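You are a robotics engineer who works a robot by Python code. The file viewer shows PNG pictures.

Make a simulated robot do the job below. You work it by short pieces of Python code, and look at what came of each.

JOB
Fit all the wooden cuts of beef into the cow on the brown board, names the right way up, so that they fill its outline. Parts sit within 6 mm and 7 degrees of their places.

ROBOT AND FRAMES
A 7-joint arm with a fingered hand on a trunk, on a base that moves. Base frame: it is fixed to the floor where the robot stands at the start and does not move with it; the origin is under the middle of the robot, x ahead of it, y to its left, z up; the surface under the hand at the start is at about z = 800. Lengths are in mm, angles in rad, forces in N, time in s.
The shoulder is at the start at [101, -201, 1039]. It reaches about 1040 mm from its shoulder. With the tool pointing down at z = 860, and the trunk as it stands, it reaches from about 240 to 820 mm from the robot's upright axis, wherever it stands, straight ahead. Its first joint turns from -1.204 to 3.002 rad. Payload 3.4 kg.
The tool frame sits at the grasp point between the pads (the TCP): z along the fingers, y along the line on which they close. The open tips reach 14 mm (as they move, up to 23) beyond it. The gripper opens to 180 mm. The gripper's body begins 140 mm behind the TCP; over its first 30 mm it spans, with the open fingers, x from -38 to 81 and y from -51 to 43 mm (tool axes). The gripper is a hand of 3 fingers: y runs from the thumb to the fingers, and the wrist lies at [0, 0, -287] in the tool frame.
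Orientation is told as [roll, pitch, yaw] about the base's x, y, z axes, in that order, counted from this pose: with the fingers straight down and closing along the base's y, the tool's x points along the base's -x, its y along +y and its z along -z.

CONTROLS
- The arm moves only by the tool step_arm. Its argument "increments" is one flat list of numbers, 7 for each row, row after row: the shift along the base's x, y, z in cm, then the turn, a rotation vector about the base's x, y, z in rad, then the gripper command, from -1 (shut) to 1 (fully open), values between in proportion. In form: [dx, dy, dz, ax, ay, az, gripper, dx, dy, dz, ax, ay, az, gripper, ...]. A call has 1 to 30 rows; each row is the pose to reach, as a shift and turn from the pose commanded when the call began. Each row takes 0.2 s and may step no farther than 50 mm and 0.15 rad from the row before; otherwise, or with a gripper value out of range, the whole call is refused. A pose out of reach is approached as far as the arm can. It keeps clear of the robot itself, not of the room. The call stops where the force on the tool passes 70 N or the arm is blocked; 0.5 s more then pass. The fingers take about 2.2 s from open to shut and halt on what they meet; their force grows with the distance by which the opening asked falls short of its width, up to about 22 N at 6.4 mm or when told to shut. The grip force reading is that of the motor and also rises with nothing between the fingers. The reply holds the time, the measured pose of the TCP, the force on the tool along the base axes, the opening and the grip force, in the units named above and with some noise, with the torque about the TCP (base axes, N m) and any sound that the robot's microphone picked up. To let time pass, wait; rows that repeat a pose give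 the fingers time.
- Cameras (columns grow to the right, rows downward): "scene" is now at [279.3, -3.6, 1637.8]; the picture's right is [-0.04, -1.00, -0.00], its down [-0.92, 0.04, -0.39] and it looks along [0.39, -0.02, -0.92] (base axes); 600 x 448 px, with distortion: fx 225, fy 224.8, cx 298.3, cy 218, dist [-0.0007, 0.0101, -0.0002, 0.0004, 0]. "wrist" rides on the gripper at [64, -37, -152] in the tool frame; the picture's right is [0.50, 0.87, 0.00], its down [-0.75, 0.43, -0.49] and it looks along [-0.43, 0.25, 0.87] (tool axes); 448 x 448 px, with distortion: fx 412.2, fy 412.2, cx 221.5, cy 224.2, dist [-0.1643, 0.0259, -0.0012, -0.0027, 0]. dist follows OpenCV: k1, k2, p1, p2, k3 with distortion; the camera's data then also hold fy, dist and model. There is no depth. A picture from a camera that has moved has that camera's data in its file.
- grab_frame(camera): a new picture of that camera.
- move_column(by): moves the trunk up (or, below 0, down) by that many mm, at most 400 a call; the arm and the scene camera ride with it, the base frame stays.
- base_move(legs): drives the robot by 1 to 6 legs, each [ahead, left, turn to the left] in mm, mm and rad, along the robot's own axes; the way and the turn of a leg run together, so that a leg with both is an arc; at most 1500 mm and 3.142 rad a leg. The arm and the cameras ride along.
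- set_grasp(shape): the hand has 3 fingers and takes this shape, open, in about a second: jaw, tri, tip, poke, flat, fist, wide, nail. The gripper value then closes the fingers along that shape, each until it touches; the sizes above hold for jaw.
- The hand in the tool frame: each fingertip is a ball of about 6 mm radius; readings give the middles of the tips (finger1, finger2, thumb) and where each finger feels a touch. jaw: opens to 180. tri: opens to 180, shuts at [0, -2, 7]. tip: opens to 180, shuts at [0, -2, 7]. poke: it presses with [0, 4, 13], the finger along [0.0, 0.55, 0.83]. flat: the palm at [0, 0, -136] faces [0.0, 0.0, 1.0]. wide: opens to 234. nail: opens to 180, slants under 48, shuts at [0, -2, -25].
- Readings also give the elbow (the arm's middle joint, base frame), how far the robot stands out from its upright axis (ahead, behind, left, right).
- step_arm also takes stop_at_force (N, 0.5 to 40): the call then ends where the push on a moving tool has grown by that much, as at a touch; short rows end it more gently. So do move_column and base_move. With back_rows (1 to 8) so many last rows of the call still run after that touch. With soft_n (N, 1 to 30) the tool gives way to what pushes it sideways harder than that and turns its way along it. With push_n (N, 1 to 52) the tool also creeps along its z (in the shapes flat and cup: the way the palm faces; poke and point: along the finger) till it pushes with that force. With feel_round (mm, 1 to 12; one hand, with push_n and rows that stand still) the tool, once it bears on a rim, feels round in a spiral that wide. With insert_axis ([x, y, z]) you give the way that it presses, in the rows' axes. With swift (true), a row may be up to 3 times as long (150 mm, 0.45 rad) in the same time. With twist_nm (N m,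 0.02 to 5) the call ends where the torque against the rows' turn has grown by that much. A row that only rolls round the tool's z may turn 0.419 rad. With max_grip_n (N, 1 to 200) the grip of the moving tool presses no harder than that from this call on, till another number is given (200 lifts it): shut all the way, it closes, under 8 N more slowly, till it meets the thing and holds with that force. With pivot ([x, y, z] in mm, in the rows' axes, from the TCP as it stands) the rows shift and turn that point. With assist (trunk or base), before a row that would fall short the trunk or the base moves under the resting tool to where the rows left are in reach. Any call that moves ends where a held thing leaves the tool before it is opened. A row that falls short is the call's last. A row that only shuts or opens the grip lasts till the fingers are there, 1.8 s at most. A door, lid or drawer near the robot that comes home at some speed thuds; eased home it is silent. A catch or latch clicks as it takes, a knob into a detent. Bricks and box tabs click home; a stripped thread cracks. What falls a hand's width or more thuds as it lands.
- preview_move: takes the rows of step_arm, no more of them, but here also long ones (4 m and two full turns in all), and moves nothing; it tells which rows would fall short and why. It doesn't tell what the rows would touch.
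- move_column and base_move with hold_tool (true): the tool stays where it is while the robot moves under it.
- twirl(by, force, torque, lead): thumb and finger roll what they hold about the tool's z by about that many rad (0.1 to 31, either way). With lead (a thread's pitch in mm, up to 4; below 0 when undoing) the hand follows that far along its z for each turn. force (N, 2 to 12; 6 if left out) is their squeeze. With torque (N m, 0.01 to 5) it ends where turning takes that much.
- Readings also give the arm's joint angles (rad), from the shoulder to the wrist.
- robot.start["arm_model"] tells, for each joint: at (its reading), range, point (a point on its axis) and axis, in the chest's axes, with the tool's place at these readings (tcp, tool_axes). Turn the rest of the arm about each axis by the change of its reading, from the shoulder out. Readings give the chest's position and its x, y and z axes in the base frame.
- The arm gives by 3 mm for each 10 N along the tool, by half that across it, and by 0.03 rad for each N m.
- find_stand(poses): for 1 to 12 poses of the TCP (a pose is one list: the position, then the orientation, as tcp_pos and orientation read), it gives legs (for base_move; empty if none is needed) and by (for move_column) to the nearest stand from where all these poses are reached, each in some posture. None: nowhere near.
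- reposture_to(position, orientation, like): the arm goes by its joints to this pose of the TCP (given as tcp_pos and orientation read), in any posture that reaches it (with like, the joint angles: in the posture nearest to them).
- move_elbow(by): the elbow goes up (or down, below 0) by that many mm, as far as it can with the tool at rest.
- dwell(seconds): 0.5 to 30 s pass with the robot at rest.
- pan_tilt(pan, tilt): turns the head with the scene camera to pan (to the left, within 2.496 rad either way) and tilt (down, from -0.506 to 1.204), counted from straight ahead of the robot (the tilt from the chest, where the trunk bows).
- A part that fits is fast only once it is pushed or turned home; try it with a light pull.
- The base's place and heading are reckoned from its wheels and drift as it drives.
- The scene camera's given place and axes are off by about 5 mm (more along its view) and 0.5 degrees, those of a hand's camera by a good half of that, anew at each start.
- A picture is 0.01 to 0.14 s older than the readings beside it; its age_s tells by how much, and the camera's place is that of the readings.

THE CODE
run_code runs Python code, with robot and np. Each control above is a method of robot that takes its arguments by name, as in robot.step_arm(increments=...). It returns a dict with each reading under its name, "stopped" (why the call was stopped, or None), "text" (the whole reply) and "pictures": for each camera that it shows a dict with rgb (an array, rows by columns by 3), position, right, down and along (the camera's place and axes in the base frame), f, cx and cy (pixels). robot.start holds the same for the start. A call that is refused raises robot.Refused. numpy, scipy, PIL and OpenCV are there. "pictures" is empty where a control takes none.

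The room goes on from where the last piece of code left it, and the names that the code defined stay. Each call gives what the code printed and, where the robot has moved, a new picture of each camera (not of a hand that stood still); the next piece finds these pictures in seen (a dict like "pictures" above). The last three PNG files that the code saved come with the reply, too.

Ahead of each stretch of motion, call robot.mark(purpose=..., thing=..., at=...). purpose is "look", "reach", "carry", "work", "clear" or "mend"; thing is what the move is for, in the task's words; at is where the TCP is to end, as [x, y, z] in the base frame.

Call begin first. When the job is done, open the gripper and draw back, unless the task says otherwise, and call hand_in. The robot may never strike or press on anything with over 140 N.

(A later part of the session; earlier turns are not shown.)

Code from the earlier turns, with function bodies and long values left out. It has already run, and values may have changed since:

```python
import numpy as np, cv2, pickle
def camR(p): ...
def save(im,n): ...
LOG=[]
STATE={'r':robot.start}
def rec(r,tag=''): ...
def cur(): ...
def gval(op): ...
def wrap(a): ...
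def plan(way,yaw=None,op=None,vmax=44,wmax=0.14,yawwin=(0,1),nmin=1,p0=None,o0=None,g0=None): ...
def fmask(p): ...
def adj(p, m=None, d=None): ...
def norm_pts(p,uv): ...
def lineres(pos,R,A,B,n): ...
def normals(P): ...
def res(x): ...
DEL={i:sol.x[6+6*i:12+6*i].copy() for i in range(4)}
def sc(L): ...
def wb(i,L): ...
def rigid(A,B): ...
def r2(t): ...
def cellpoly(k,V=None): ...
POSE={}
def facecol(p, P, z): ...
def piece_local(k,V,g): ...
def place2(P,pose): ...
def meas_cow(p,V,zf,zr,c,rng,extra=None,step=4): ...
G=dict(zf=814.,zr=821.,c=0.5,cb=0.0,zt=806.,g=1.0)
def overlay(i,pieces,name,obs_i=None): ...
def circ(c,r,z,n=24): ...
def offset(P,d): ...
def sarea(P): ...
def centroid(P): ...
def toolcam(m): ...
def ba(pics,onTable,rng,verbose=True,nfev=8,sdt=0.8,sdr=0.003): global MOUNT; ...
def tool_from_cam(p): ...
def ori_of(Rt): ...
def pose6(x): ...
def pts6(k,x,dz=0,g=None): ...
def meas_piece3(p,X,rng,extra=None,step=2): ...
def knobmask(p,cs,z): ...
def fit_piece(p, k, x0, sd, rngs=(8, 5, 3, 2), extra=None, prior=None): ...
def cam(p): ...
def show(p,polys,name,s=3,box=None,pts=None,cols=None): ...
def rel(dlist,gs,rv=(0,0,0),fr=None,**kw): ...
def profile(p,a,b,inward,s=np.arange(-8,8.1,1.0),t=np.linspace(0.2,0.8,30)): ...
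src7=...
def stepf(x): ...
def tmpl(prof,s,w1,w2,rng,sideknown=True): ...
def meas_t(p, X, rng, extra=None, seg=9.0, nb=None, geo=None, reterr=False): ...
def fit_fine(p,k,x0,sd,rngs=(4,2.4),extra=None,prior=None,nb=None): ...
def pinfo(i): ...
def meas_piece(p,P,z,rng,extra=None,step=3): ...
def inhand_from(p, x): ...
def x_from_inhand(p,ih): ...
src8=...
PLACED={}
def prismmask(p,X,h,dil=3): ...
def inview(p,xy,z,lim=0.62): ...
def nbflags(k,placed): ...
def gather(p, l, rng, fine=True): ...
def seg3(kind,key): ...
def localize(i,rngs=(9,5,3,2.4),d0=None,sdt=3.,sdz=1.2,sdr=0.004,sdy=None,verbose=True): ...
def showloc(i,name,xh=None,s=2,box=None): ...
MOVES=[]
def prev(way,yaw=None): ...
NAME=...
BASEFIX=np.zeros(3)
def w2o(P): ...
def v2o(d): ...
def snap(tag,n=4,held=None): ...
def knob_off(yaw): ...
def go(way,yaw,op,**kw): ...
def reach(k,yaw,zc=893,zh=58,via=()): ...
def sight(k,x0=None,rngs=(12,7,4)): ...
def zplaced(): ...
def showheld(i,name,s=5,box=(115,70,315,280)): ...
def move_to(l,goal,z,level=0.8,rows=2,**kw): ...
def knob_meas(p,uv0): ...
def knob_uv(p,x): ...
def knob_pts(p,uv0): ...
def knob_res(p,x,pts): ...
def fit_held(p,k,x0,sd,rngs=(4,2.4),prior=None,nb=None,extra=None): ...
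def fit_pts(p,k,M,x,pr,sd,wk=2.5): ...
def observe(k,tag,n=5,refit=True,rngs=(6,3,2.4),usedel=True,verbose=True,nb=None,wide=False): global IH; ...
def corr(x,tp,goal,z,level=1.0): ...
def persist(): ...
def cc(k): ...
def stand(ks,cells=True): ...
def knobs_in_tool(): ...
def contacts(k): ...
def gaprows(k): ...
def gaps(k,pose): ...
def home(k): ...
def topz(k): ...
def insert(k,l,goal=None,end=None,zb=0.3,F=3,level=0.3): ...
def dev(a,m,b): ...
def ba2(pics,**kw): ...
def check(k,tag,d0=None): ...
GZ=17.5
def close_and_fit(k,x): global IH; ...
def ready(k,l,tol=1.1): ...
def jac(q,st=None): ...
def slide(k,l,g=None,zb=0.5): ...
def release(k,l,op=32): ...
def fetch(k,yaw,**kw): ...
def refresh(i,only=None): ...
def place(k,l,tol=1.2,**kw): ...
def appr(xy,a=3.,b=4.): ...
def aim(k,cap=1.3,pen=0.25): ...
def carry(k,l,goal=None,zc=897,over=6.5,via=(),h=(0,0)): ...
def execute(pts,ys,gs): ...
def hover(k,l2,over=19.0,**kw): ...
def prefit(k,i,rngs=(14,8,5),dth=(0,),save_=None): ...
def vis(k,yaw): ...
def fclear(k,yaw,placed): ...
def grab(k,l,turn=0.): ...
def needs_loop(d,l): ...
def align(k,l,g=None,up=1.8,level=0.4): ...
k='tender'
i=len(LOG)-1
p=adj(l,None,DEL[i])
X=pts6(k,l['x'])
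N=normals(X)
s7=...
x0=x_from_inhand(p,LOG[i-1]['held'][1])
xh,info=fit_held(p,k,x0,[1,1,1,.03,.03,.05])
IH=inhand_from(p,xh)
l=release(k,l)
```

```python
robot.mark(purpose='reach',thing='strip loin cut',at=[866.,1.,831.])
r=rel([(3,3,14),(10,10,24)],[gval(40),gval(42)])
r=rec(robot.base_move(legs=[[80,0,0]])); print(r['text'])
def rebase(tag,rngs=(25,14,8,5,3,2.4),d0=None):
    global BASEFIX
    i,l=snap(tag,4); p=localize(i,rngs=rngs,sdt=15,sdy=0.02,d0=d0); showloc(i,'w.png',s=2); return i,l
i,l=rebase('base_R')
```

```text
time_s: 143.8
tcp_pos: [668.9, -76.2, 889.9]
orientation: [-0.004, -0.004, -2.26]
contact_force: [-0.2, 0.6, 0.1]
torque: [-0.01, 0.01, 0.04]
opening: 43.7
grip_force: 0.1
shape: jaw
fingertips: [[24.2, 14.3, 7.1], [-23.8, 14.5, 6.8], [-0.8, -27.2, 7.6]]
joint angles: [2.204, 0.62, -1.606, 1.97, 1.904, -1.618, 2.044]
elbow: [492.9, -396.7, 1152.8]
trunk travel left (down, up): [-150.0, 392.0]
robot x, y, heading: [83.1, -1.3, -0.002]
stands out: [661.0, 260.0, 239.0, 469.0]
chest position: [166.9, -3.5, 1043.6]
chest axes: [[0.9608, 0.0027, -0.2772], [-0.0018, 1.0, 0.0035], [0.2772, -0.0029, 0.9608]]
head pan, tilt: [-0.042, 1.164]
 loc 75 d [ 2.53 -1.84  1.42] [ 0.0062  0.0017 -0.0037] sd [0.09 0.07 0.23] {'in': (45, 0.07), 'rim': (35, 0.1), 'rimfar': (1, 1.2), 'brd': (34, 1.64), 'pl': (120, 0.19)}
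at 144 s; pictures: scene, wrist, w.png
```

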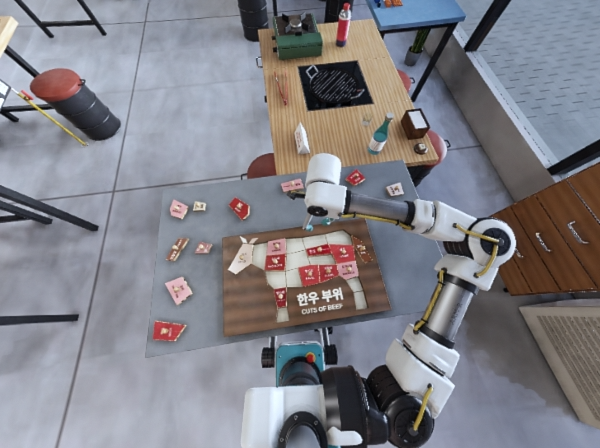

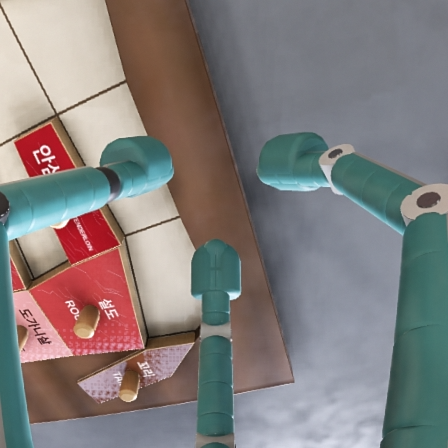

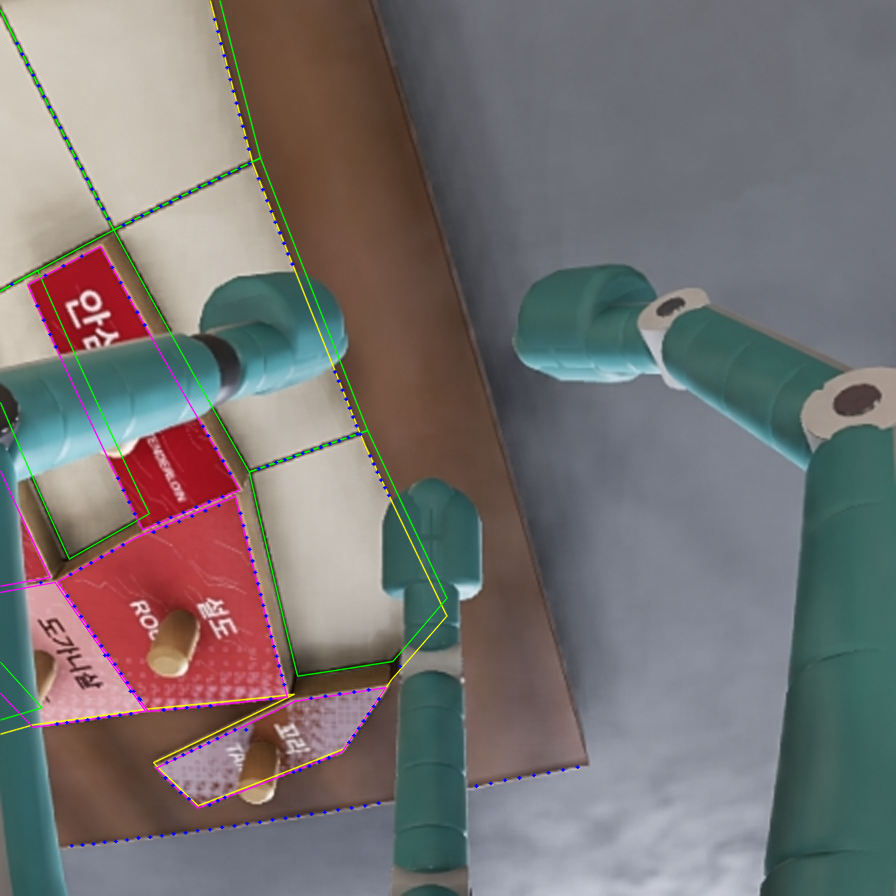

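```python
BAP=[0,1,2,3,7,10,13,17,23,24,31,32,38,39,41,45,46,48,52,53,55,60,61,63,67,68,74,75]
D=ba2(BAP,sdt=1.5,regather=[63,67],verbose=False); D=ba2(BAP,sdt=1.5,regather=[63,67,74,75])
def reach(k,yaw,zc=885,zh=54,via=()):
    p0,o0=cur(); t=w2o(np.r_[POSE[k][:2]-knob_off(yaw+BASEFIX[2]),G['zt']+zh])
    robot.mark(purpose='reach',thing=NAME[k]+' cut',at=[float(t[0]),float(t[1]),float(G['zt']+GZ)])
    u=(p0-t)[:2]; u/=np.linalg.norm(u); first=[np.r_[p0[:2],zc]] if p0[2]<zc-3 else []
    return execute(*plan(first+list(via)+[np.r_[t[:2]+u*20,zc-3],t],yaw=yaw,op=42,yawwin=(0.1,1)))
k='strip'; reach(k,-3.03); l=sight(k); l2=grab(k,l)
dy=wrap(-l2['x'][5]); STATE['dy']=dy if dy>0 else dy+2*np.pi; STATE['bias']=(1.5,0); l=hover(k,l2)
```

```text
BA n 9828 {np.str_('base'): 0.15, np.str_('brd'): 0.15, np.str_('in'): 0.06, np.str_('pl'): 0.12, np.str_('rim'): 0.13, np.str_('rimfar'): 0.12, np.str_('top'): 0.09} mount [ 2.263  -1.8246 -6.4686  0.0034  0.0048  0.0044] [0.2822 0.2771 0.303  0.0006 0.0007 0.0009]
{'zf': 818.21, 'zr': 827.85, 'c': -0.08, 'cb': -0.48, 'zt': 813.29, 'g': 1.17, 'cf': 0.13, 'hp': 12.13} [0.39 0.39 0.04 0.03 0.39 0.01 0.06 0.04]
moved verts {'L1': 0.51}
placed {'head': [0.11, -1.05, -0.22], 'knuckle': [0.46, -0.04, 0.79], 'tail': [0.18, -0.18, 0.14], 'round': [-0.89, -0.0, 0.32], 'flank': [-0.64, 0.09, -0.03], 'navel': [0.19, -0.27, -1.04], 'shoulder': [-0.28, 0.04, 0.05], 'chuck': [-1.14, -0.44, 0.3], 'fshank': [0.54, 0.31, 0.29], 'tender': [1.08, -0.03, -0.04]}
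 go 8 rows None [865.4, 3.2, 868.5] [0.002, 0.006, -3.032] q [2.084, 0.091, -1.688, 0.97, 1.812, -1.627, 2.337] F [0.4, 1.0, -0.7] op 43.7 t 146.4
 sight 76 strip [862.435   0.51  813.166  -0.     -0.001  -3.081] vs [865.48   0.79  -3.08] 0.08 [(0, 12, 0.1), (1, 3, -0.03), (2, 12, 0.07), (3, 3, -0.05)]
 grab None [864.5, 0.9, 830.2] op 12.8 grip 5.7 F [-0.1, 0.0, -0.2] [[9.7, 6.1, 7.2], [-7.3, 5.3, 7.1], [0.1, -12.3, 6.8]] t 149.4
 gripped 77 knob in tool [ 0.62 -0.81 17.08] moved [ 3.439 -0.985 -0.976 -0.001  0.01  -0.02 ] 0.11 0.11 [(0, 3, -0.02), (1, 8, -0.06), (2, 12, 0.17), (3, 7, -0.06)]
 aim [0.25 0.  ] -0.0004 {'tender': 0.29, 'wall': 0.29}
 go 14 rows None [763.4, -27.9, 898.2] [-0.006, 0.002, -1.581] q [2.119, 0.387, -1.553, 1.559, 1.822, -1.693, 1.201] F [-0.6, -0.5, -0.3] op 12.9 t 153.6
 go 15 rows None [612.3, -71.5, 879.0] [0.014, 0.002, 0.072] q [2.047, 0.674, -1.401, 2.162, 1.866, -1.716, -0.117] F [0.0, 0.5, -0.7] op 12.9 t 157.0
 inhand change [-0.1  -0.25 -0.04] [ 0.002 -0.003  0.006] 0.21 0.08 [(0, 3, 0.04), (1, 9, -0.14), (2, 12, 0.23), (3, 7, -0.14)] sd [0.0743 0.0533 0.1644 0.0017]
 loc 78 d [ 1.73 -1.11 -0.73] [-0.0006 -0.0011 -0.0012] sd [0.04 0.05 0.11] {'in': (35, 0.07), 'base': (32, 0.19), 'rimfar': (20, 0.14), 'brd': (30, 0.19), 'top': (11, 0.21), 'pl': (86, 0.15)}
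 >> piece-cell [-1.42  2.4 ] bottom over floor 32.91 tilt [ 0.015 -0.016] th 0.0068 tool [0.012 0.002 0.07 ] in tool [ 0.7 -1.1 17.1]
 hover err [-2.9  -0.55] offset [1.2 3. ]
at 157 s; pictures: scene, wrist, a.png, w.png
```

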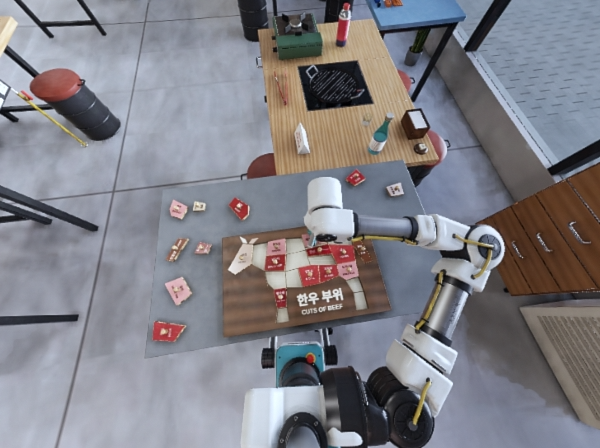

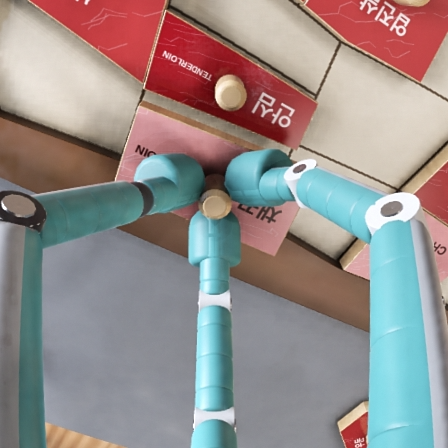

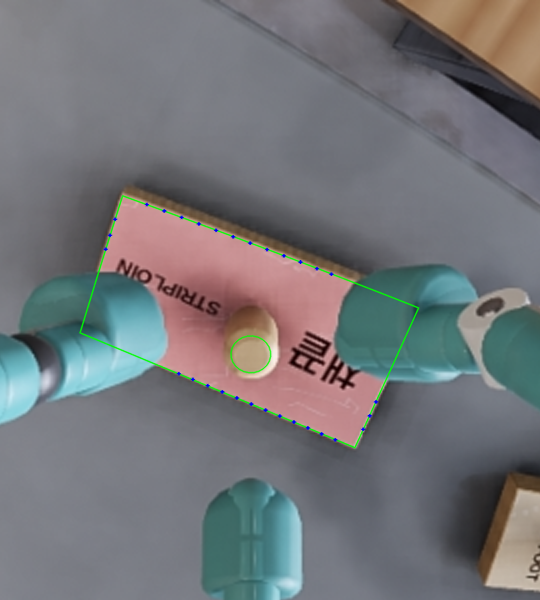

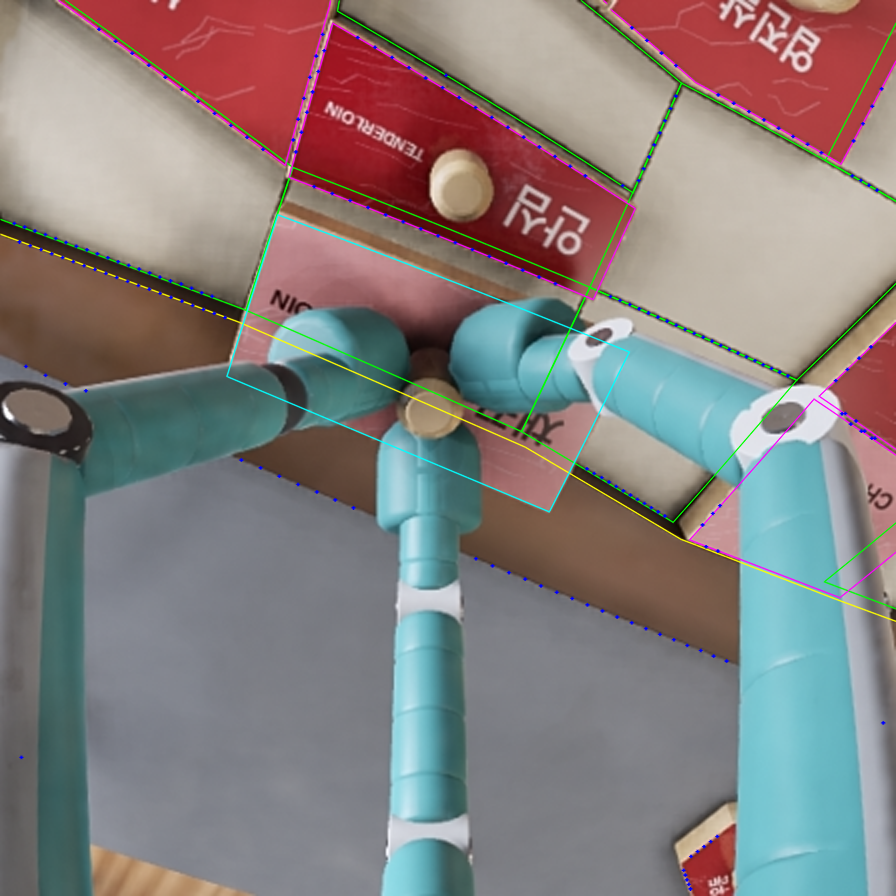

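```python
refresh(len(LOG)-1); l=align(k,l,np.r_[cc(k)+[1.0,0.0],0],up=1.2)
```

```text
refresh {'chuck': ([-1.15, -0.65, 0.53], [-0.01, -0.21], 11), 'tender': ([1.04, -0.11, -0.02], [-0.04, -0.09], 36)}
 align 3 [  2.23  -2.59 -19.58] [-0.      0.     -0.0068] None F [0.1, -0.2, 0.7] t 158.2
 inhand change [-0.22  0.17  0.04] [-0.009  0.001  0.016] 0.12 0.1 [(0, 4, 0.07), (1, 9, -0.07), (2, 12, 0.12), (3, 7, -0.08)] sd [0.0694 0.0466 0.1467 0.0017]
 loc 79 d [ 0.57 -0.81 -0.03] [-0.0001  0.0011 -0.0004] sd [0.04 0.06 0.12] {'in': (24, 0.07), 'base': (30, 0.07), 'rimfar': (36, 0.15), 'brd': (28, 0.13), 'pl': (35, 0.12)}
 >> piece-cell [ 0.46 -0.72] bottom over floor 13.99 tilt [ 0.006 -0.023] th 0.0221 tool [ 0.012 -0.005  0.069] in tool [ 0.9 -0.9 17.1]
 gaps {'tender': -0.44, 'wall': -0.69} off aim [-0.54 -0.72]
at 158 s; pictures: scene, wrist
```

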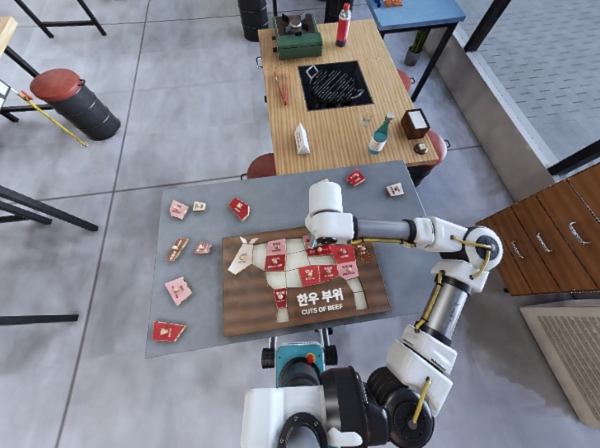

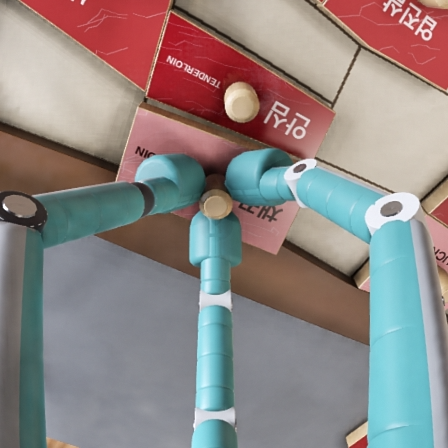

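```python
def seq(k,l,offs,th=0.,F=3.5):
    # offs: list of (dx,dy,bottom over floor) relative to the cell
    ds=[]
    for a,b,z in offs:
        d,rv=corr(l['x'],l['tp'],np.r_[cc(k)+[a,b],th],G['zf']+z,0); ds.append(v2o(d))
    r=rel(ds,[-1]*len(ds),v2o(rv),stop_at_force=F); MOVES.append((len(LOG)-1,d,rv))
    print(' seq',np.round(ds,2).tolist(),rv.round(4),(r['stopped'] or '')[:18],'F',r['contact_force'],'T',r['torque'],'t',r['time_s'])
    l=observe(k,k+'_in',nb=nbflags(k,PLACED)); showheld(len(LOG)-1,'w1.png',s=2,box=(90,30,345,330)); refresh(len(LOG)-1); print(' gaps',gaps(k,np.r_[l['x'][:2],l['x'][5]])); return l
l=seq(k,l,[(0.5,-0.4,13.),(0.5,-0.4,10.2),(-0.3,-0.3,9.4),(-0.3,-0.3,5),(-0.2,-0.3,0.1)])
```

```text
seq [[-0.22, 0.23, -0.99], [-0.22, 0.23, -3.79], [-1.02, 0.33, -4.59], [-1.02, 0.33, -8.99], [-0.92, 0.33, -13.89]] [-0.      0.     -0.0221]  F [-0.2, -0.5, 2.0] T [-0.01, 0.02, -0.01] t 159.6
 inhand change [-0.31 -0.11  0.31] [-0.004  0.02  -0.003] 0.12 0.11 [(0, 4, 0.05), (1, 9, -0.05), (2, 12, 0.88), (3, 7, -0.03)] sd [0.0815 0.046  0.1518 0.002 ]
 loc 80 d [ 0.62 -1.31  0.04] [ 0.0017  0.0008 -0.0014] sd [0.03 0.07 0.12] {'in': (28, 0.65), 'base': (33, 0.13), 'rimfar': (33, 0.19), 'brd': (30, 0.21), 'pl': (28, 0.09)}
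 >> piece-cell [-1.55 -2.04] bottom over floor 0.41 tilt [-0.001 -0.001] th -0.0066 tool [ 0.009 -0.003  0.043] in tool [ 1.3 -1.  16.8]
 refresh {}
 gaps {'tender': -2.09, 'wall': 2.08}
at 160 s; pictures: scene, wrist, w1.png
```

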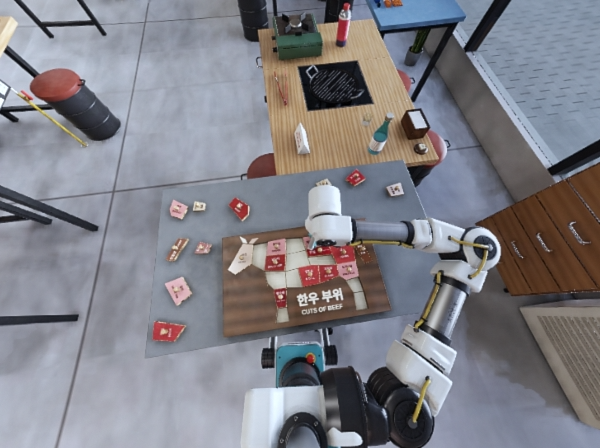

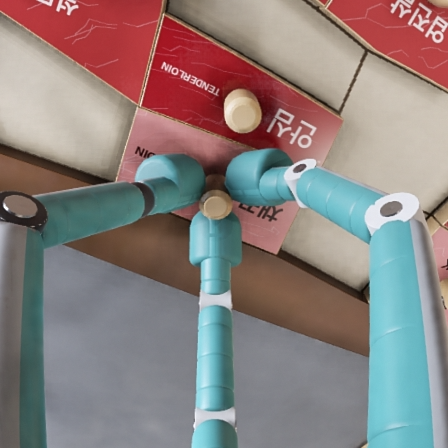

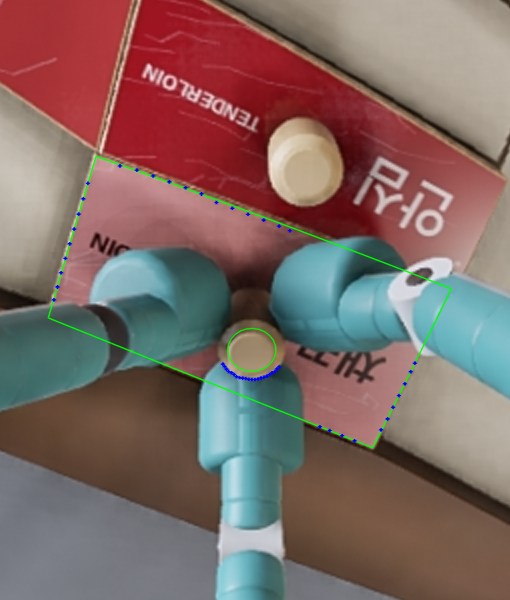

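```python
_gather=gather
def gather(p,l,rng,fine=True):
    return [o for o in _gather(p,l,rng,fine) if not(o[0]=='pl' and o[1][0] in l.get('free',()))]
def reloc(i,free,n=2,verbose=True):
    l=LOG[i]; l['free']=tuple(free); zp=zplaced()
    for it in range(n):
        p=localize(i,rngs=(5,3,2.4),d0=np.r_[DEL[i][:3],0,0,0],verbose=verbose and it==n-1); p['fm']=fmask(l); ex=knobmask(p,[PLACED[j] for j in l['placed']],zp)
        if l.get('held'): ex|=prismmask(p,pts6(l['held'][0],x_from_inhand(p,l['held'][1])),0,3)
        for j in free:
            if not inview(p,PLACED[j],zp,0.6): continue
            x0=np.r_[PLACED[j][:2],zp,0,0,PLACED[j][2]]; x,info=fit_fine(p,j,x0,[1.5,1.5,.05,.001,.001,.02],rngs=(7,4,2.4),extra=ex,nb=nbflags(j,list(l['placed'])+([l['held'][0]] if l.get('held') else [])))
            if info['n']>=6: PLACED[j]=np.r_[x[:2],x[5]]
            if it==n-1: print('  ',j,(x[:2]-cc(j)).round(2),round(x[5],4),info['med'],info['edges'],info['sd'][[0,1,5]])
    if l.get('held'):
        k=l['held'][0]; l['x']=x_from_inhand(p,l['held'][1]); l['tp'],l['Rt']=tool_from_cam(p); print('  held',(l['x'][:2]-cc(k)).round(2),round(l['x'][5],4),round(l['x'][2]-zplaced(),2),gaps(k,np.r_[l['x'][:2],l['x'][5]]))
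    return l
i=len(LOG)-1; l=reloc(i,['tender']); showloc(i,'w.png',l['x'],s=3,box=(0,0,448,330)); print(l['tcp']-LOG[i-1]['tcp'],l['q']-LOG[i-1]['q'])
```

```text
loc 80 d [ 0.27 -1.05 -0.07] [ 0.0008 -0.0008 -0.0015] sd [0.04 0.11 0.13] {'in': (9, 0.15), 'base': (33, 0.09), 'rimfar': (33, 0.12), 'brd': (30, 0.17), 'pl': (24, 0.11)}
   tender [-0.63 -0.46] -0.0056 0.03 [(1, 6, 0.02), (2, 13, -0.01)] [0.0587 0.0585 0.0026]
  held [-1.61 -1.95] -0.0067 0.38 {'tender': -0.23, 'wall': 2.12}
[ -0.6  -2.  -15.3] [-0.021  0.004 -0.015  0.016 -0.026  0.013  0.033]
at 160 s; pictures: w.png
```

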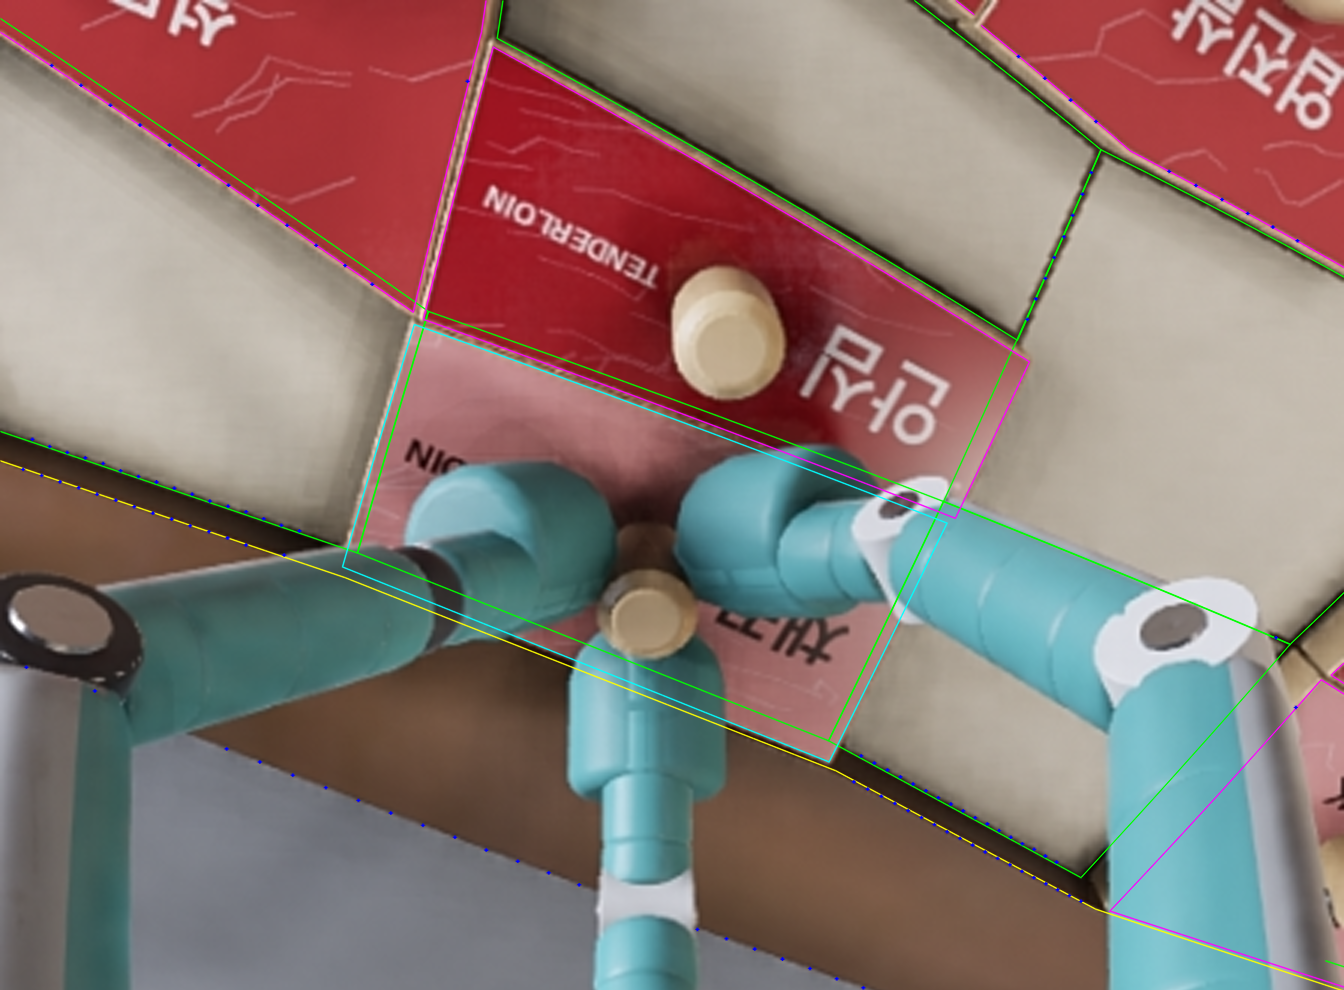

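```python
def slide(k,l,g=None,zb=1.2,gain=1.0):
    g=home(k) if g is None else g; d,rv=corr(l['x'],l['tp'],g,G['zf']+zb,0); d[:2]*=gain
    r=rel([v2o(d)],[-1],v2o(rv)); MOVES.append((len(LOG)-1,d,rv)); print(' slide',d.round(2),rv.round(4),r['stopped'],'F',r['contact_force'],'t',r['time_s'])
    l=observe(k,k+'_home',nb=nbflags(k,PLACED)); print(' gaps',gaps(k,np.r_[l['x'][:2],l['x'][5]]),'off home',(l['x'][:2]-g[:2]).round(2)); return l
l=slide(k,l,np.r_[cc(k)+[0.1,0.1],0],zb=1.3,gain=1.15)
```

```text
slide [1.93 2.39 0.92] [0.     0.     0.0067] None F [-0.8, 0.0, 0.8] t 160.1
 inhand change [-0.14 -0.52  0.7 ] [-0.004 -0.017  0.007] 0.3 0.09 [(0, 4, 0.02), (1, 6, -0.69), (2, 12, 0.36), (3, 7, -0.04)] sd [0.0885 0.0762 0.2116 0.0019]
 loc 81 d [-0.73 -1.31  0.36] [ 0.0005 -0.0013 -0.0028] sd [0.03 0.08 0.11] {'in': (10, 0.13), 'base': (33, 0.07), 'rimfar': (33, 0.14), 'brd': (30, 0.11), 'pl': (31, 0.1)}
 >> piece-cell [-0.12  0.47] bottom over floor 1.05 tilt [-0.007 -0.018] th 0.0088 tool [ 0.007 -0.003  0.051] in tool [ 1.4 -1.5 16.1]
 gaps {'tender': 1.21, 'wall': 0.26} off home [-0.22  0.37]
at 160 s; pictures: scene, wrist
```

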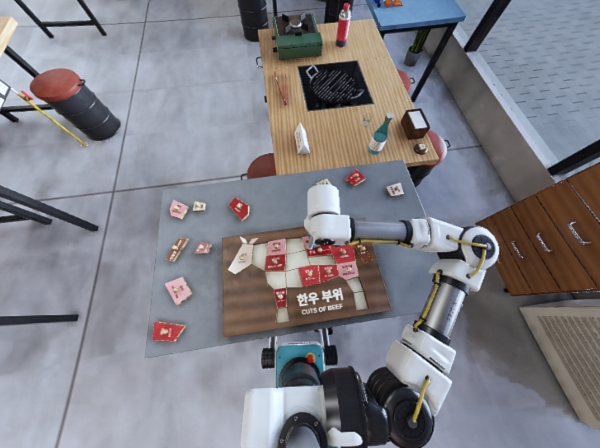

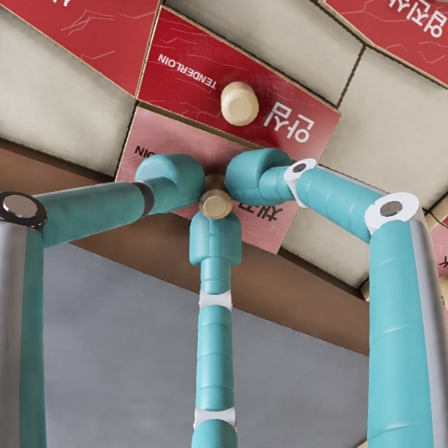

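```python
l=release(k,l); refresh(len(LOG)-1); STATE['bias']=(0,-1)
k='point'; l=fetch(k,-0.2); showheld(len(LOG)-1,'a.png',s=3,box=(130,80,300,280))
```

```text
release None [614.3, -74.4, 870.2] F [0.6, -0.6, 0.4] op 36.6 None t 162.2
 loc 82 d [ 0.24 -0.96 -0.03] [ 0.0012 -0.0013 -0.0015] sd [0.04 0.05 0.12] {'in': (9, 0.09), 'base': (36, 0.1), 'rimfar': (36, 0.13), 'brd': (30, 0.1), 'top': (7, 0.08), 'pl': (60, 0.08)}
 == placed strip [0.27 1.19] 0.0018 0.09 [(0, 12, 0.12), (2, 11, 0.1), (3, 4, -0.0)] free fit z -0.54 tilt [0.002 0.006] {'tender': 2.0, 'wall': 0.06}
 refresh {'strip': ([0.23, 1.13, 0.22], [-0.04, -0.06], 27), 'tender': ([-0.6, -0.46, -0.63], [0.03, -0.0], 33)}
 go 12 rows None [829.9, -427.8, 866.2] [0.003, -0.001, -0.202] q [1.986, 0.82, -1.48, 1.192, 1.583, -1.782, -0.99] F [-0.1, -0.4, 0.2] op 42.9 t 165.2
 sight 83 point [ 827.464 -427.182  813.496    0.      -0.       1.645] vs [ 827.79 -427.89    1.63] 0.05 [(1, 12, -0.03), (2, 3, -0.14), (3, 10, -0.01)]
 grab None [826.9, -424.4, 829.2] op 9.0 grip 8.1 F [0.2, -0.1, -0.6] [[9.9, 5.6, 7.6], [-9.6, 6.1, 8.1], [0.1, -10.0, 7.3]] t 167.7
 gripped 84 knob in tool [-1.04  0.62 16.5 ] moved [ 0.606  3.189  0.236 -0.011  0.011 -0.034] 0.12 0.14 [(0, 3, 0.02), (1, 8, 0.13), (2, 2, -0.2), (3, 9, 0.07)]
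 aim [0.76 0.4 ] 0.0 {'navel': 1.3, 'wall': 1.3}
 go 17 rows None [479.4, 14.4, 879.6] [-0.005, 0.002, -1.813] q [2.251, 0.482, -1.463, 2.4, 2.028, -1.503, 2.168] F [0.8, -0.7, -0.3] op 9.4 t 171.6
 inhand change [ 0.17 -0.26  0.31] [-0.032  0.006 -0.005] 0.1 0.2 [(0, 3, -0.0), (1, 8, 0.02), (2, 2, -0.11), (3, 9, 0.1)] sd [0.0466 0.0965 0.201  0.0023]
 loc 85 d [ 1.66 -0.74  1.03] [-0.      0.0007 -0.0001] sd [0.04 0.03 0.08] {'in': (42, 0.12), 'base': (57, 0.25), 'rimfar': (57, 0.4), 'rim': (27, 0.42), 'pl': (213, 0.25)}
 >> piece-cell [-0.91  4.05] bottom over floor 35.01 tilt [-0.017  0.023] th -0.0059 tool [-0.007  0.002 -1.815] in tool [-1.3  0.9 16.2]
 hover err [-1.85  0.46] offset [0.2 3.2]
at 172 s; pictures: scene, wrist, b.png, w.png, a.png
```

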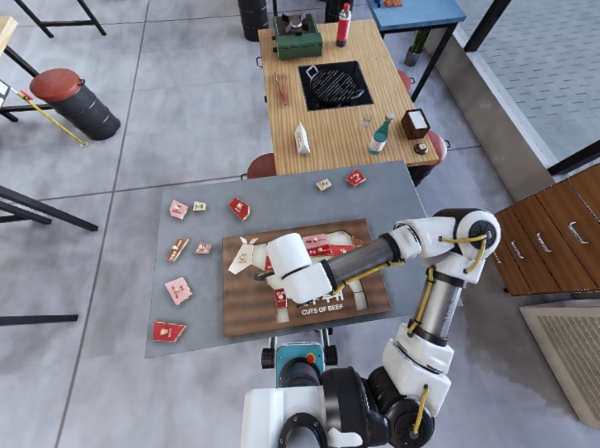

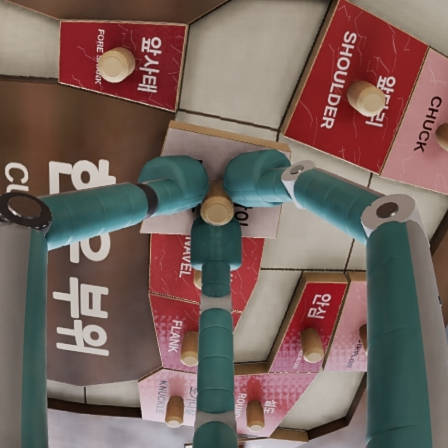

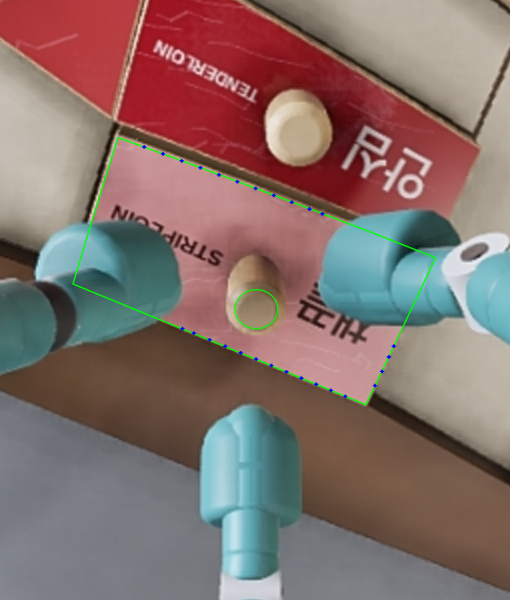

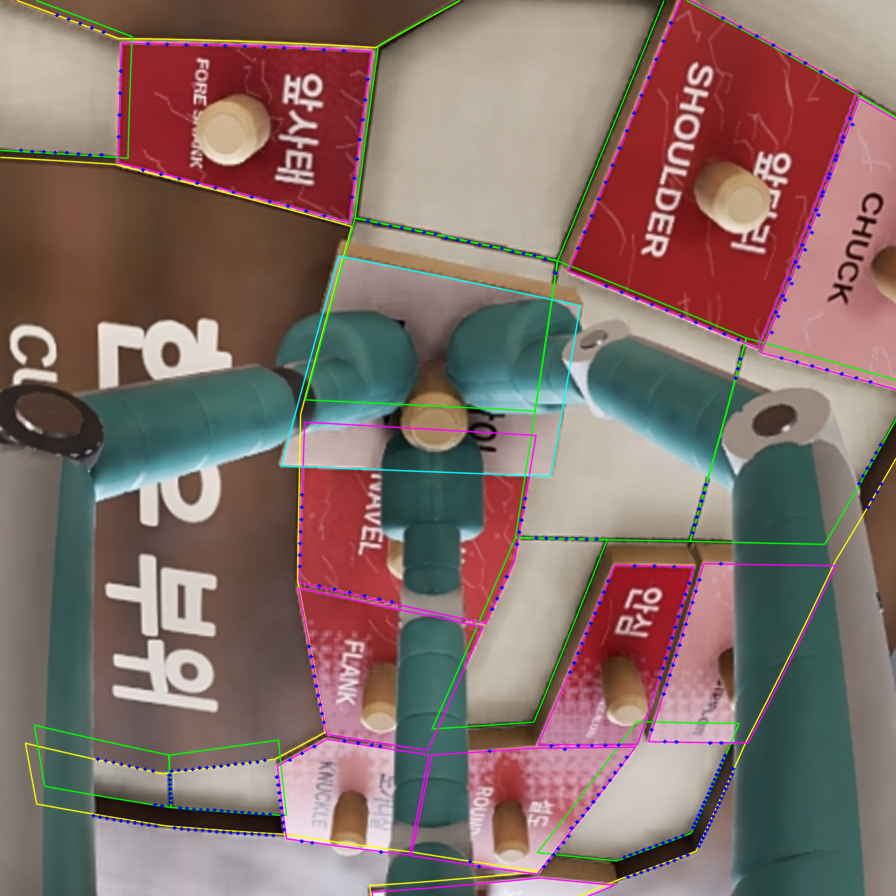

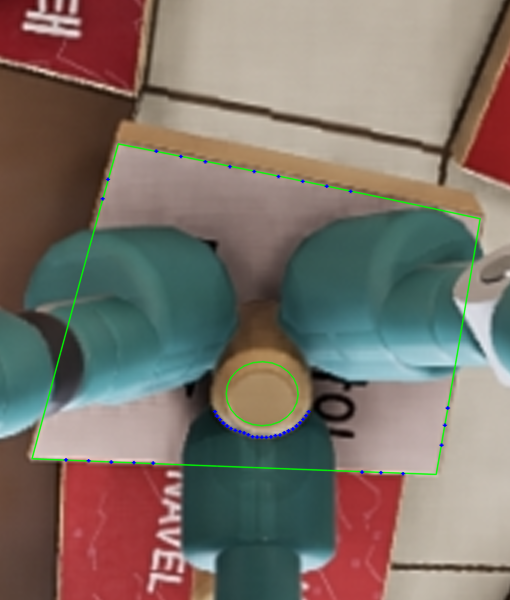

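```python
l=LOG[-1]; l=place(k,l)
```

```text
refresh {'chuck': ([-1.38, -0.5, 0.84], [-0.24, 0.15], 20), 'fshank': ([0.56, 0.16, 0.29], [0.01, -0.15], 33), 'navel': ([0.11, 0.16, -1.18], [-0.08, 0.43], 22), 'shoulder': ([-0.17, 0.06, 0.27], [0.11, 0.02], 44), 'strip': ([0.28, 1.24, -0.11], [0.05, 0.11], 18), 'tender': ([-0.47, -0.43, -0.56], [0.14, 0.03], 23)}
 align 2 [  1.96  -2.96 -21.08] [ 0.     -0.      0.0059] None F [-0.8, 0.4, 0.1] t 172.4
 inhand change [-0.1  -0.1   0.03] [ 0.006 -0.012 -0.013] 0.04 0.18 [(0, 3, 0.02), (1, 8, -0.0), (2, 2, 0.07), (3, 9, -0.01)] sd [0.0468 0.0932 0.1929 0.0022]
 loc 86 d [ 0.59 -0.42 -0.02] [-0.0014  0.0016  0.0016] sd [0.03 0.03 0.07] {'in': (38, 0.11), 'base': (44, 0.31), 'rimfar': (37, 0.88), 'rim': (19, 0.42), 'pl': (189, 0.21)}
 >> piece-cell [1.14 0.  ] bottom over floor 13.23 tilt [-0.011  0.003] th -0.0095 tool [-0.     0.003 -1.806] in tool [-1.4  0.8 16.2]
 gaps {'navel': 0.68, 'wall': 1.39} off aim [ 0.36 -0.89]
 insert [ -0.33   1.01 -13.43] [ 0.     -0.      0.0095]  F [0.4, -0.2, 0.3] T [-0.03, 0.02, 0.01] op 10.2 8.3 t 173.7
 inhand change [-0.07 -0.09  0.08] [-0.005 -0.006 -0.016] 0.05 0.25 [(0, 3, -0.02), (1, 8, -0.02), (2, 2, 0.0), (3, 9, 0.02)] sd [0.0474 0.0911 0.1899 0.0022]
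 loc 87 d [ 0.59 -0.27 -0.68] [-0.0022  0.0002 -0.0015] sd [0.03 0.04 0.08] {'in': (19, 0.31), 'base': (33, 0.47), 'rimfar': (3, 0.59), 'rim': (17, 0.34), 'pl': (174, 0.35)}
 >> piece-cell [0.13 1.91] bottom over floor -0.79 tilt [-0.016 -0.004] th -0.0152 tool [ 0.001  0.003 -1.796] in tool [-1.5  0.7 16.1]
 gaps {'navel': 2.75, 'wall': 0.15} off home [0.13 1.91]
at 174 s; pictures: scene, wrist, w1.png
```

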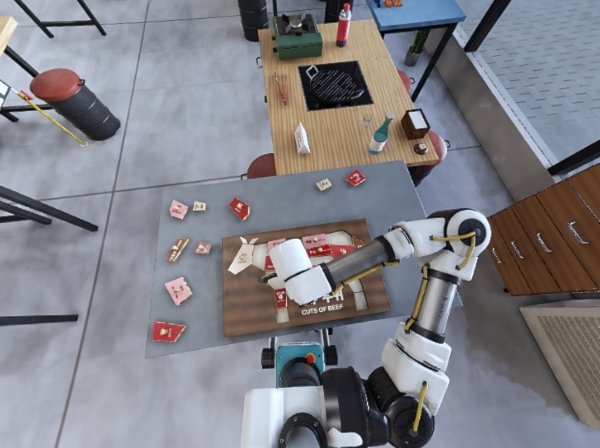

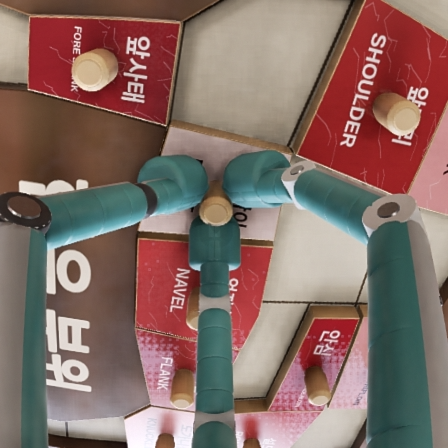

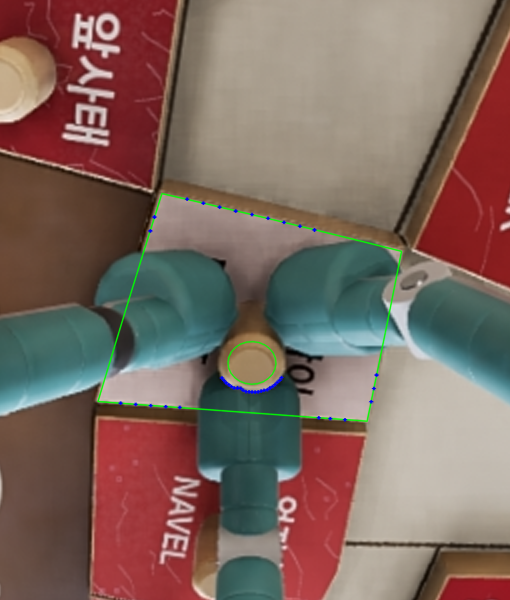

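```python
s8=src8[src8.index('def localize'):src8.index('def showloc')]
s8=s8.replace("s2=0.3 if rng<=3","tq=tool_from_cam(p)[0]; dd=np.linalg.norm(back(p,np.concatenate([o[2] for o in obs]),G['zr'])[:,:2]-tq[:2],axis=1); w=w/np.sqrt(1+(dd/110)**4); s2=0.3 if rng<=3")
exec(s8)
l=reloc(len(LOG)-1,[],n=1)
l=slide(k,l,np.r_[cc(k)+[-0.1,-0.2],0],zb=0.3)
```

```text
loc 87 d [ 0.12  0.26 -1.39] [-0.0059 -0.002  -0.001 ] sd [0.04 0.06 0.11] {'in': (19, 0.2), 'base': (34, 1.15), 'rimfar': (4, 1.25), 'rim': (18, 0.18), 'pl': (176, 0.48)}
  held [0.08 1.81] -0.0147 -1.16 {'navel': 2.68, 'wall': 0.12}
 slide [-0.29 -1.78  1.46] [0.     0.     0.0147] None F [-0.8, 0.1, -0.6] t 174.4
 inhand change [-0.15  0.66  0.96] [ 0.015 -0.008 -0.013] 0.13 0.12 [(0, 3, 0.0), (1, 8, -0.03), (2, 2, 0.11), (3, 6, -0.63)] sd [0.0512 0.1101 0.2123 0.0024]
 loc 88 d [ 0.7   1.43 -0.46] [-0.004  -0.0009  0.001 ] sd [0.04 0.06 0.11] {'in': (19, 0.18), 'base': (36, 1.27), 'rimfar': (13, 1.0), 'rim': (15, 0.34), 'pl': (175, 0.51)}
 >> piece-cell [ 0.8 -0.2] bottom over floor 0.53 tilt [-0.011 -0.01 ] th -0.0118 tool [ 0.    -0.007 -1.78 ] in tool [-0.9  0.4 15.1]
 gaps {'navel': 0.64, 'wall': 0.99} off home [ 0.9 -0. ]
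at 174 s; pictures: scene, wrist
```

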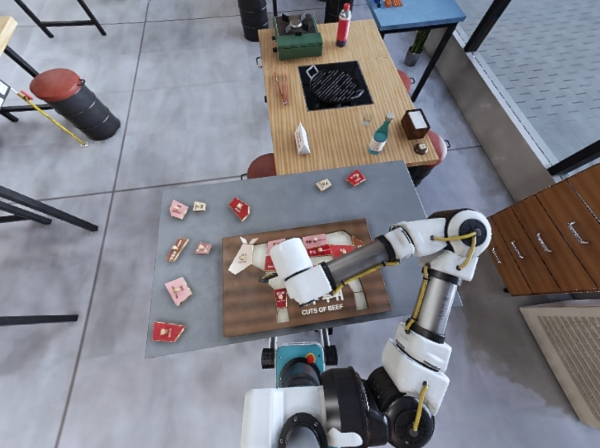

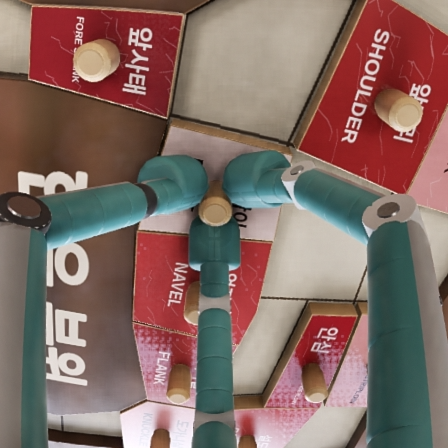

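```python
l=release(k,l); i=len(LOG)-1
for j in range(len(LOG)): LOG[j]['stale']=(('knuckle',) if j<30 else ())+(('tender',) if j<80 else ())+(('strip',) if j<82 else ())
BAP=[0,1,2,3,7,10,13,17,23,24,31,32,38,39,41,45,46,48,52,53,55,60,61,63,67,68,74,75,76,82,83,85,86,i]
D=ba2(BAP,sdt=1.5,verbose=False); D=ba2(BAP,sdt=1.5,regather=[85,86,i]); print(D[-6:].round(4))
def resmap(i,name,s=2,gain=30):
    l=LOG[i]; p=adj(l,None,DEL[i]); im=cv2.resize(np.ascontiguousarray(l['rgb']),None,fx=s,fy=s,interpolation=cv2.INTER_CUBIC)//2+60
    for kind,key,uv in l['obs']:
        A,B=seg3(kind,key); r=lineres(p['position'],camR(p),A,B,norm_pts(p,uv)); ll=np.cross((A-p['position'])@camR(p),(B-p['position'])@camR(p))[:2]; ll/=np.linalg.norm(ll)
        for u,rr in list(zip(uv,r))[::2]:
            a=(u+.5)*s; cv2.line(im,tuple(a.astype(int)),tuple((a+ll*np.clip(rr,-2,2)*gain).astype(int)),(0,255,0) if kind=='pl' else (255,255,0),1,cv2.LINE_AA); cv2.circle(im,tuple(a.astype(int)),1,(0,0,255),-1)
    save(im,name)
resmap(86,'w.png')
```

```text
release None [481.8, 8.1, 868.1] F [1.0, 0.2, -0.3] op 35.7 None t 176.7
 loc 89 d [-0.18  0.83  0.02] [-0.0064 -0.0022  0.0027] sd [0.06 0.05 0.11] {'in': (29, 0.11), 'base': (49, 1.18), 'rimfar': (51, 1.61), 'rim': (22, 0.24), 'brd': (3, 1.29), 'pl': (194, 0.39)}
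 == placed point [ 0.46 -0.92] -0.0146 0.25 [(0, 2, 0.13), (1, 12, -0.29), (2, 2, 0.08), (3, 5, -0.35)] free fit z 0.19 tilt [-0.016  0.01 ] {'navel': -0.07, 'wall': 0.59}
BA n 11234 {np.str_('base'): 0.16, np.str_('brd'): 0.13, np.str_('in'): 0.06, np.str_('pl'): 0.14, np.str_('rim'): 0.13, np.str_('rimfar'): 0.12, np.str_('top'): 0.1} mount [ 2.3129 -1.9997 -6.5614  0.0032  0.0048  0.0038] [0.2624 0.2623 0.2966 0.0006 0.0007 0.0008]
{'zf': 818.2, 'zr': 827.82, 'c': -0.06, 'cb': -0.44, 'zt': 813.26, 'g': 1.14, 'cf': 0.17, 'hp': 12.1} [0.37 0.37 0.03 0.03 0.38 0.01 0.06 0.04]
moved verts {}
placed {'head': [0.11, -0.99, -0.18], 'knuckle': [0.4, -0.11, 0.76], 'tail': [0.18, -0.22, 0.11], 'round': [-0.89, -0.01, 0.56], 'flank': [-0.71, 0.05, -0.09], 'navel': [0.18, -0.12, -1.03], 'shoulder': [-0.14, 0.09, 0.24], 'chuck': [-1.22, -0.46, 0.43], 'fshank': [0.49, 0.19, 0.57], 'tender': [-0.47, -0.44, -0.72], 'strip': [0.32, 1.29, -0.06], 'point': [0.67, -1.18, -0.92]}
[[ 2.9762  0.2699  0.1538  0.0005  0.0016 -0.0006]
 [ 0.1564 -0.7062  0.0376  0.0007 -0.0008 -0.0011]
 [-0.2941 -0.8853 -0.3964  0.0025 -0.0031 -0.0035]
 [ 1.3884 -1.1909  1.1399  0.0011  0.0012  0.0003]
 [ 0.3026 -0.8556  0.1151 -0.0002  0.002   0.0016]
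 [ 0.2288 -0.4839  0.8955 -0.0007  0.0005  0.0014]]
at 177 s; pictures: scene, wrist, b.png, w.png
```

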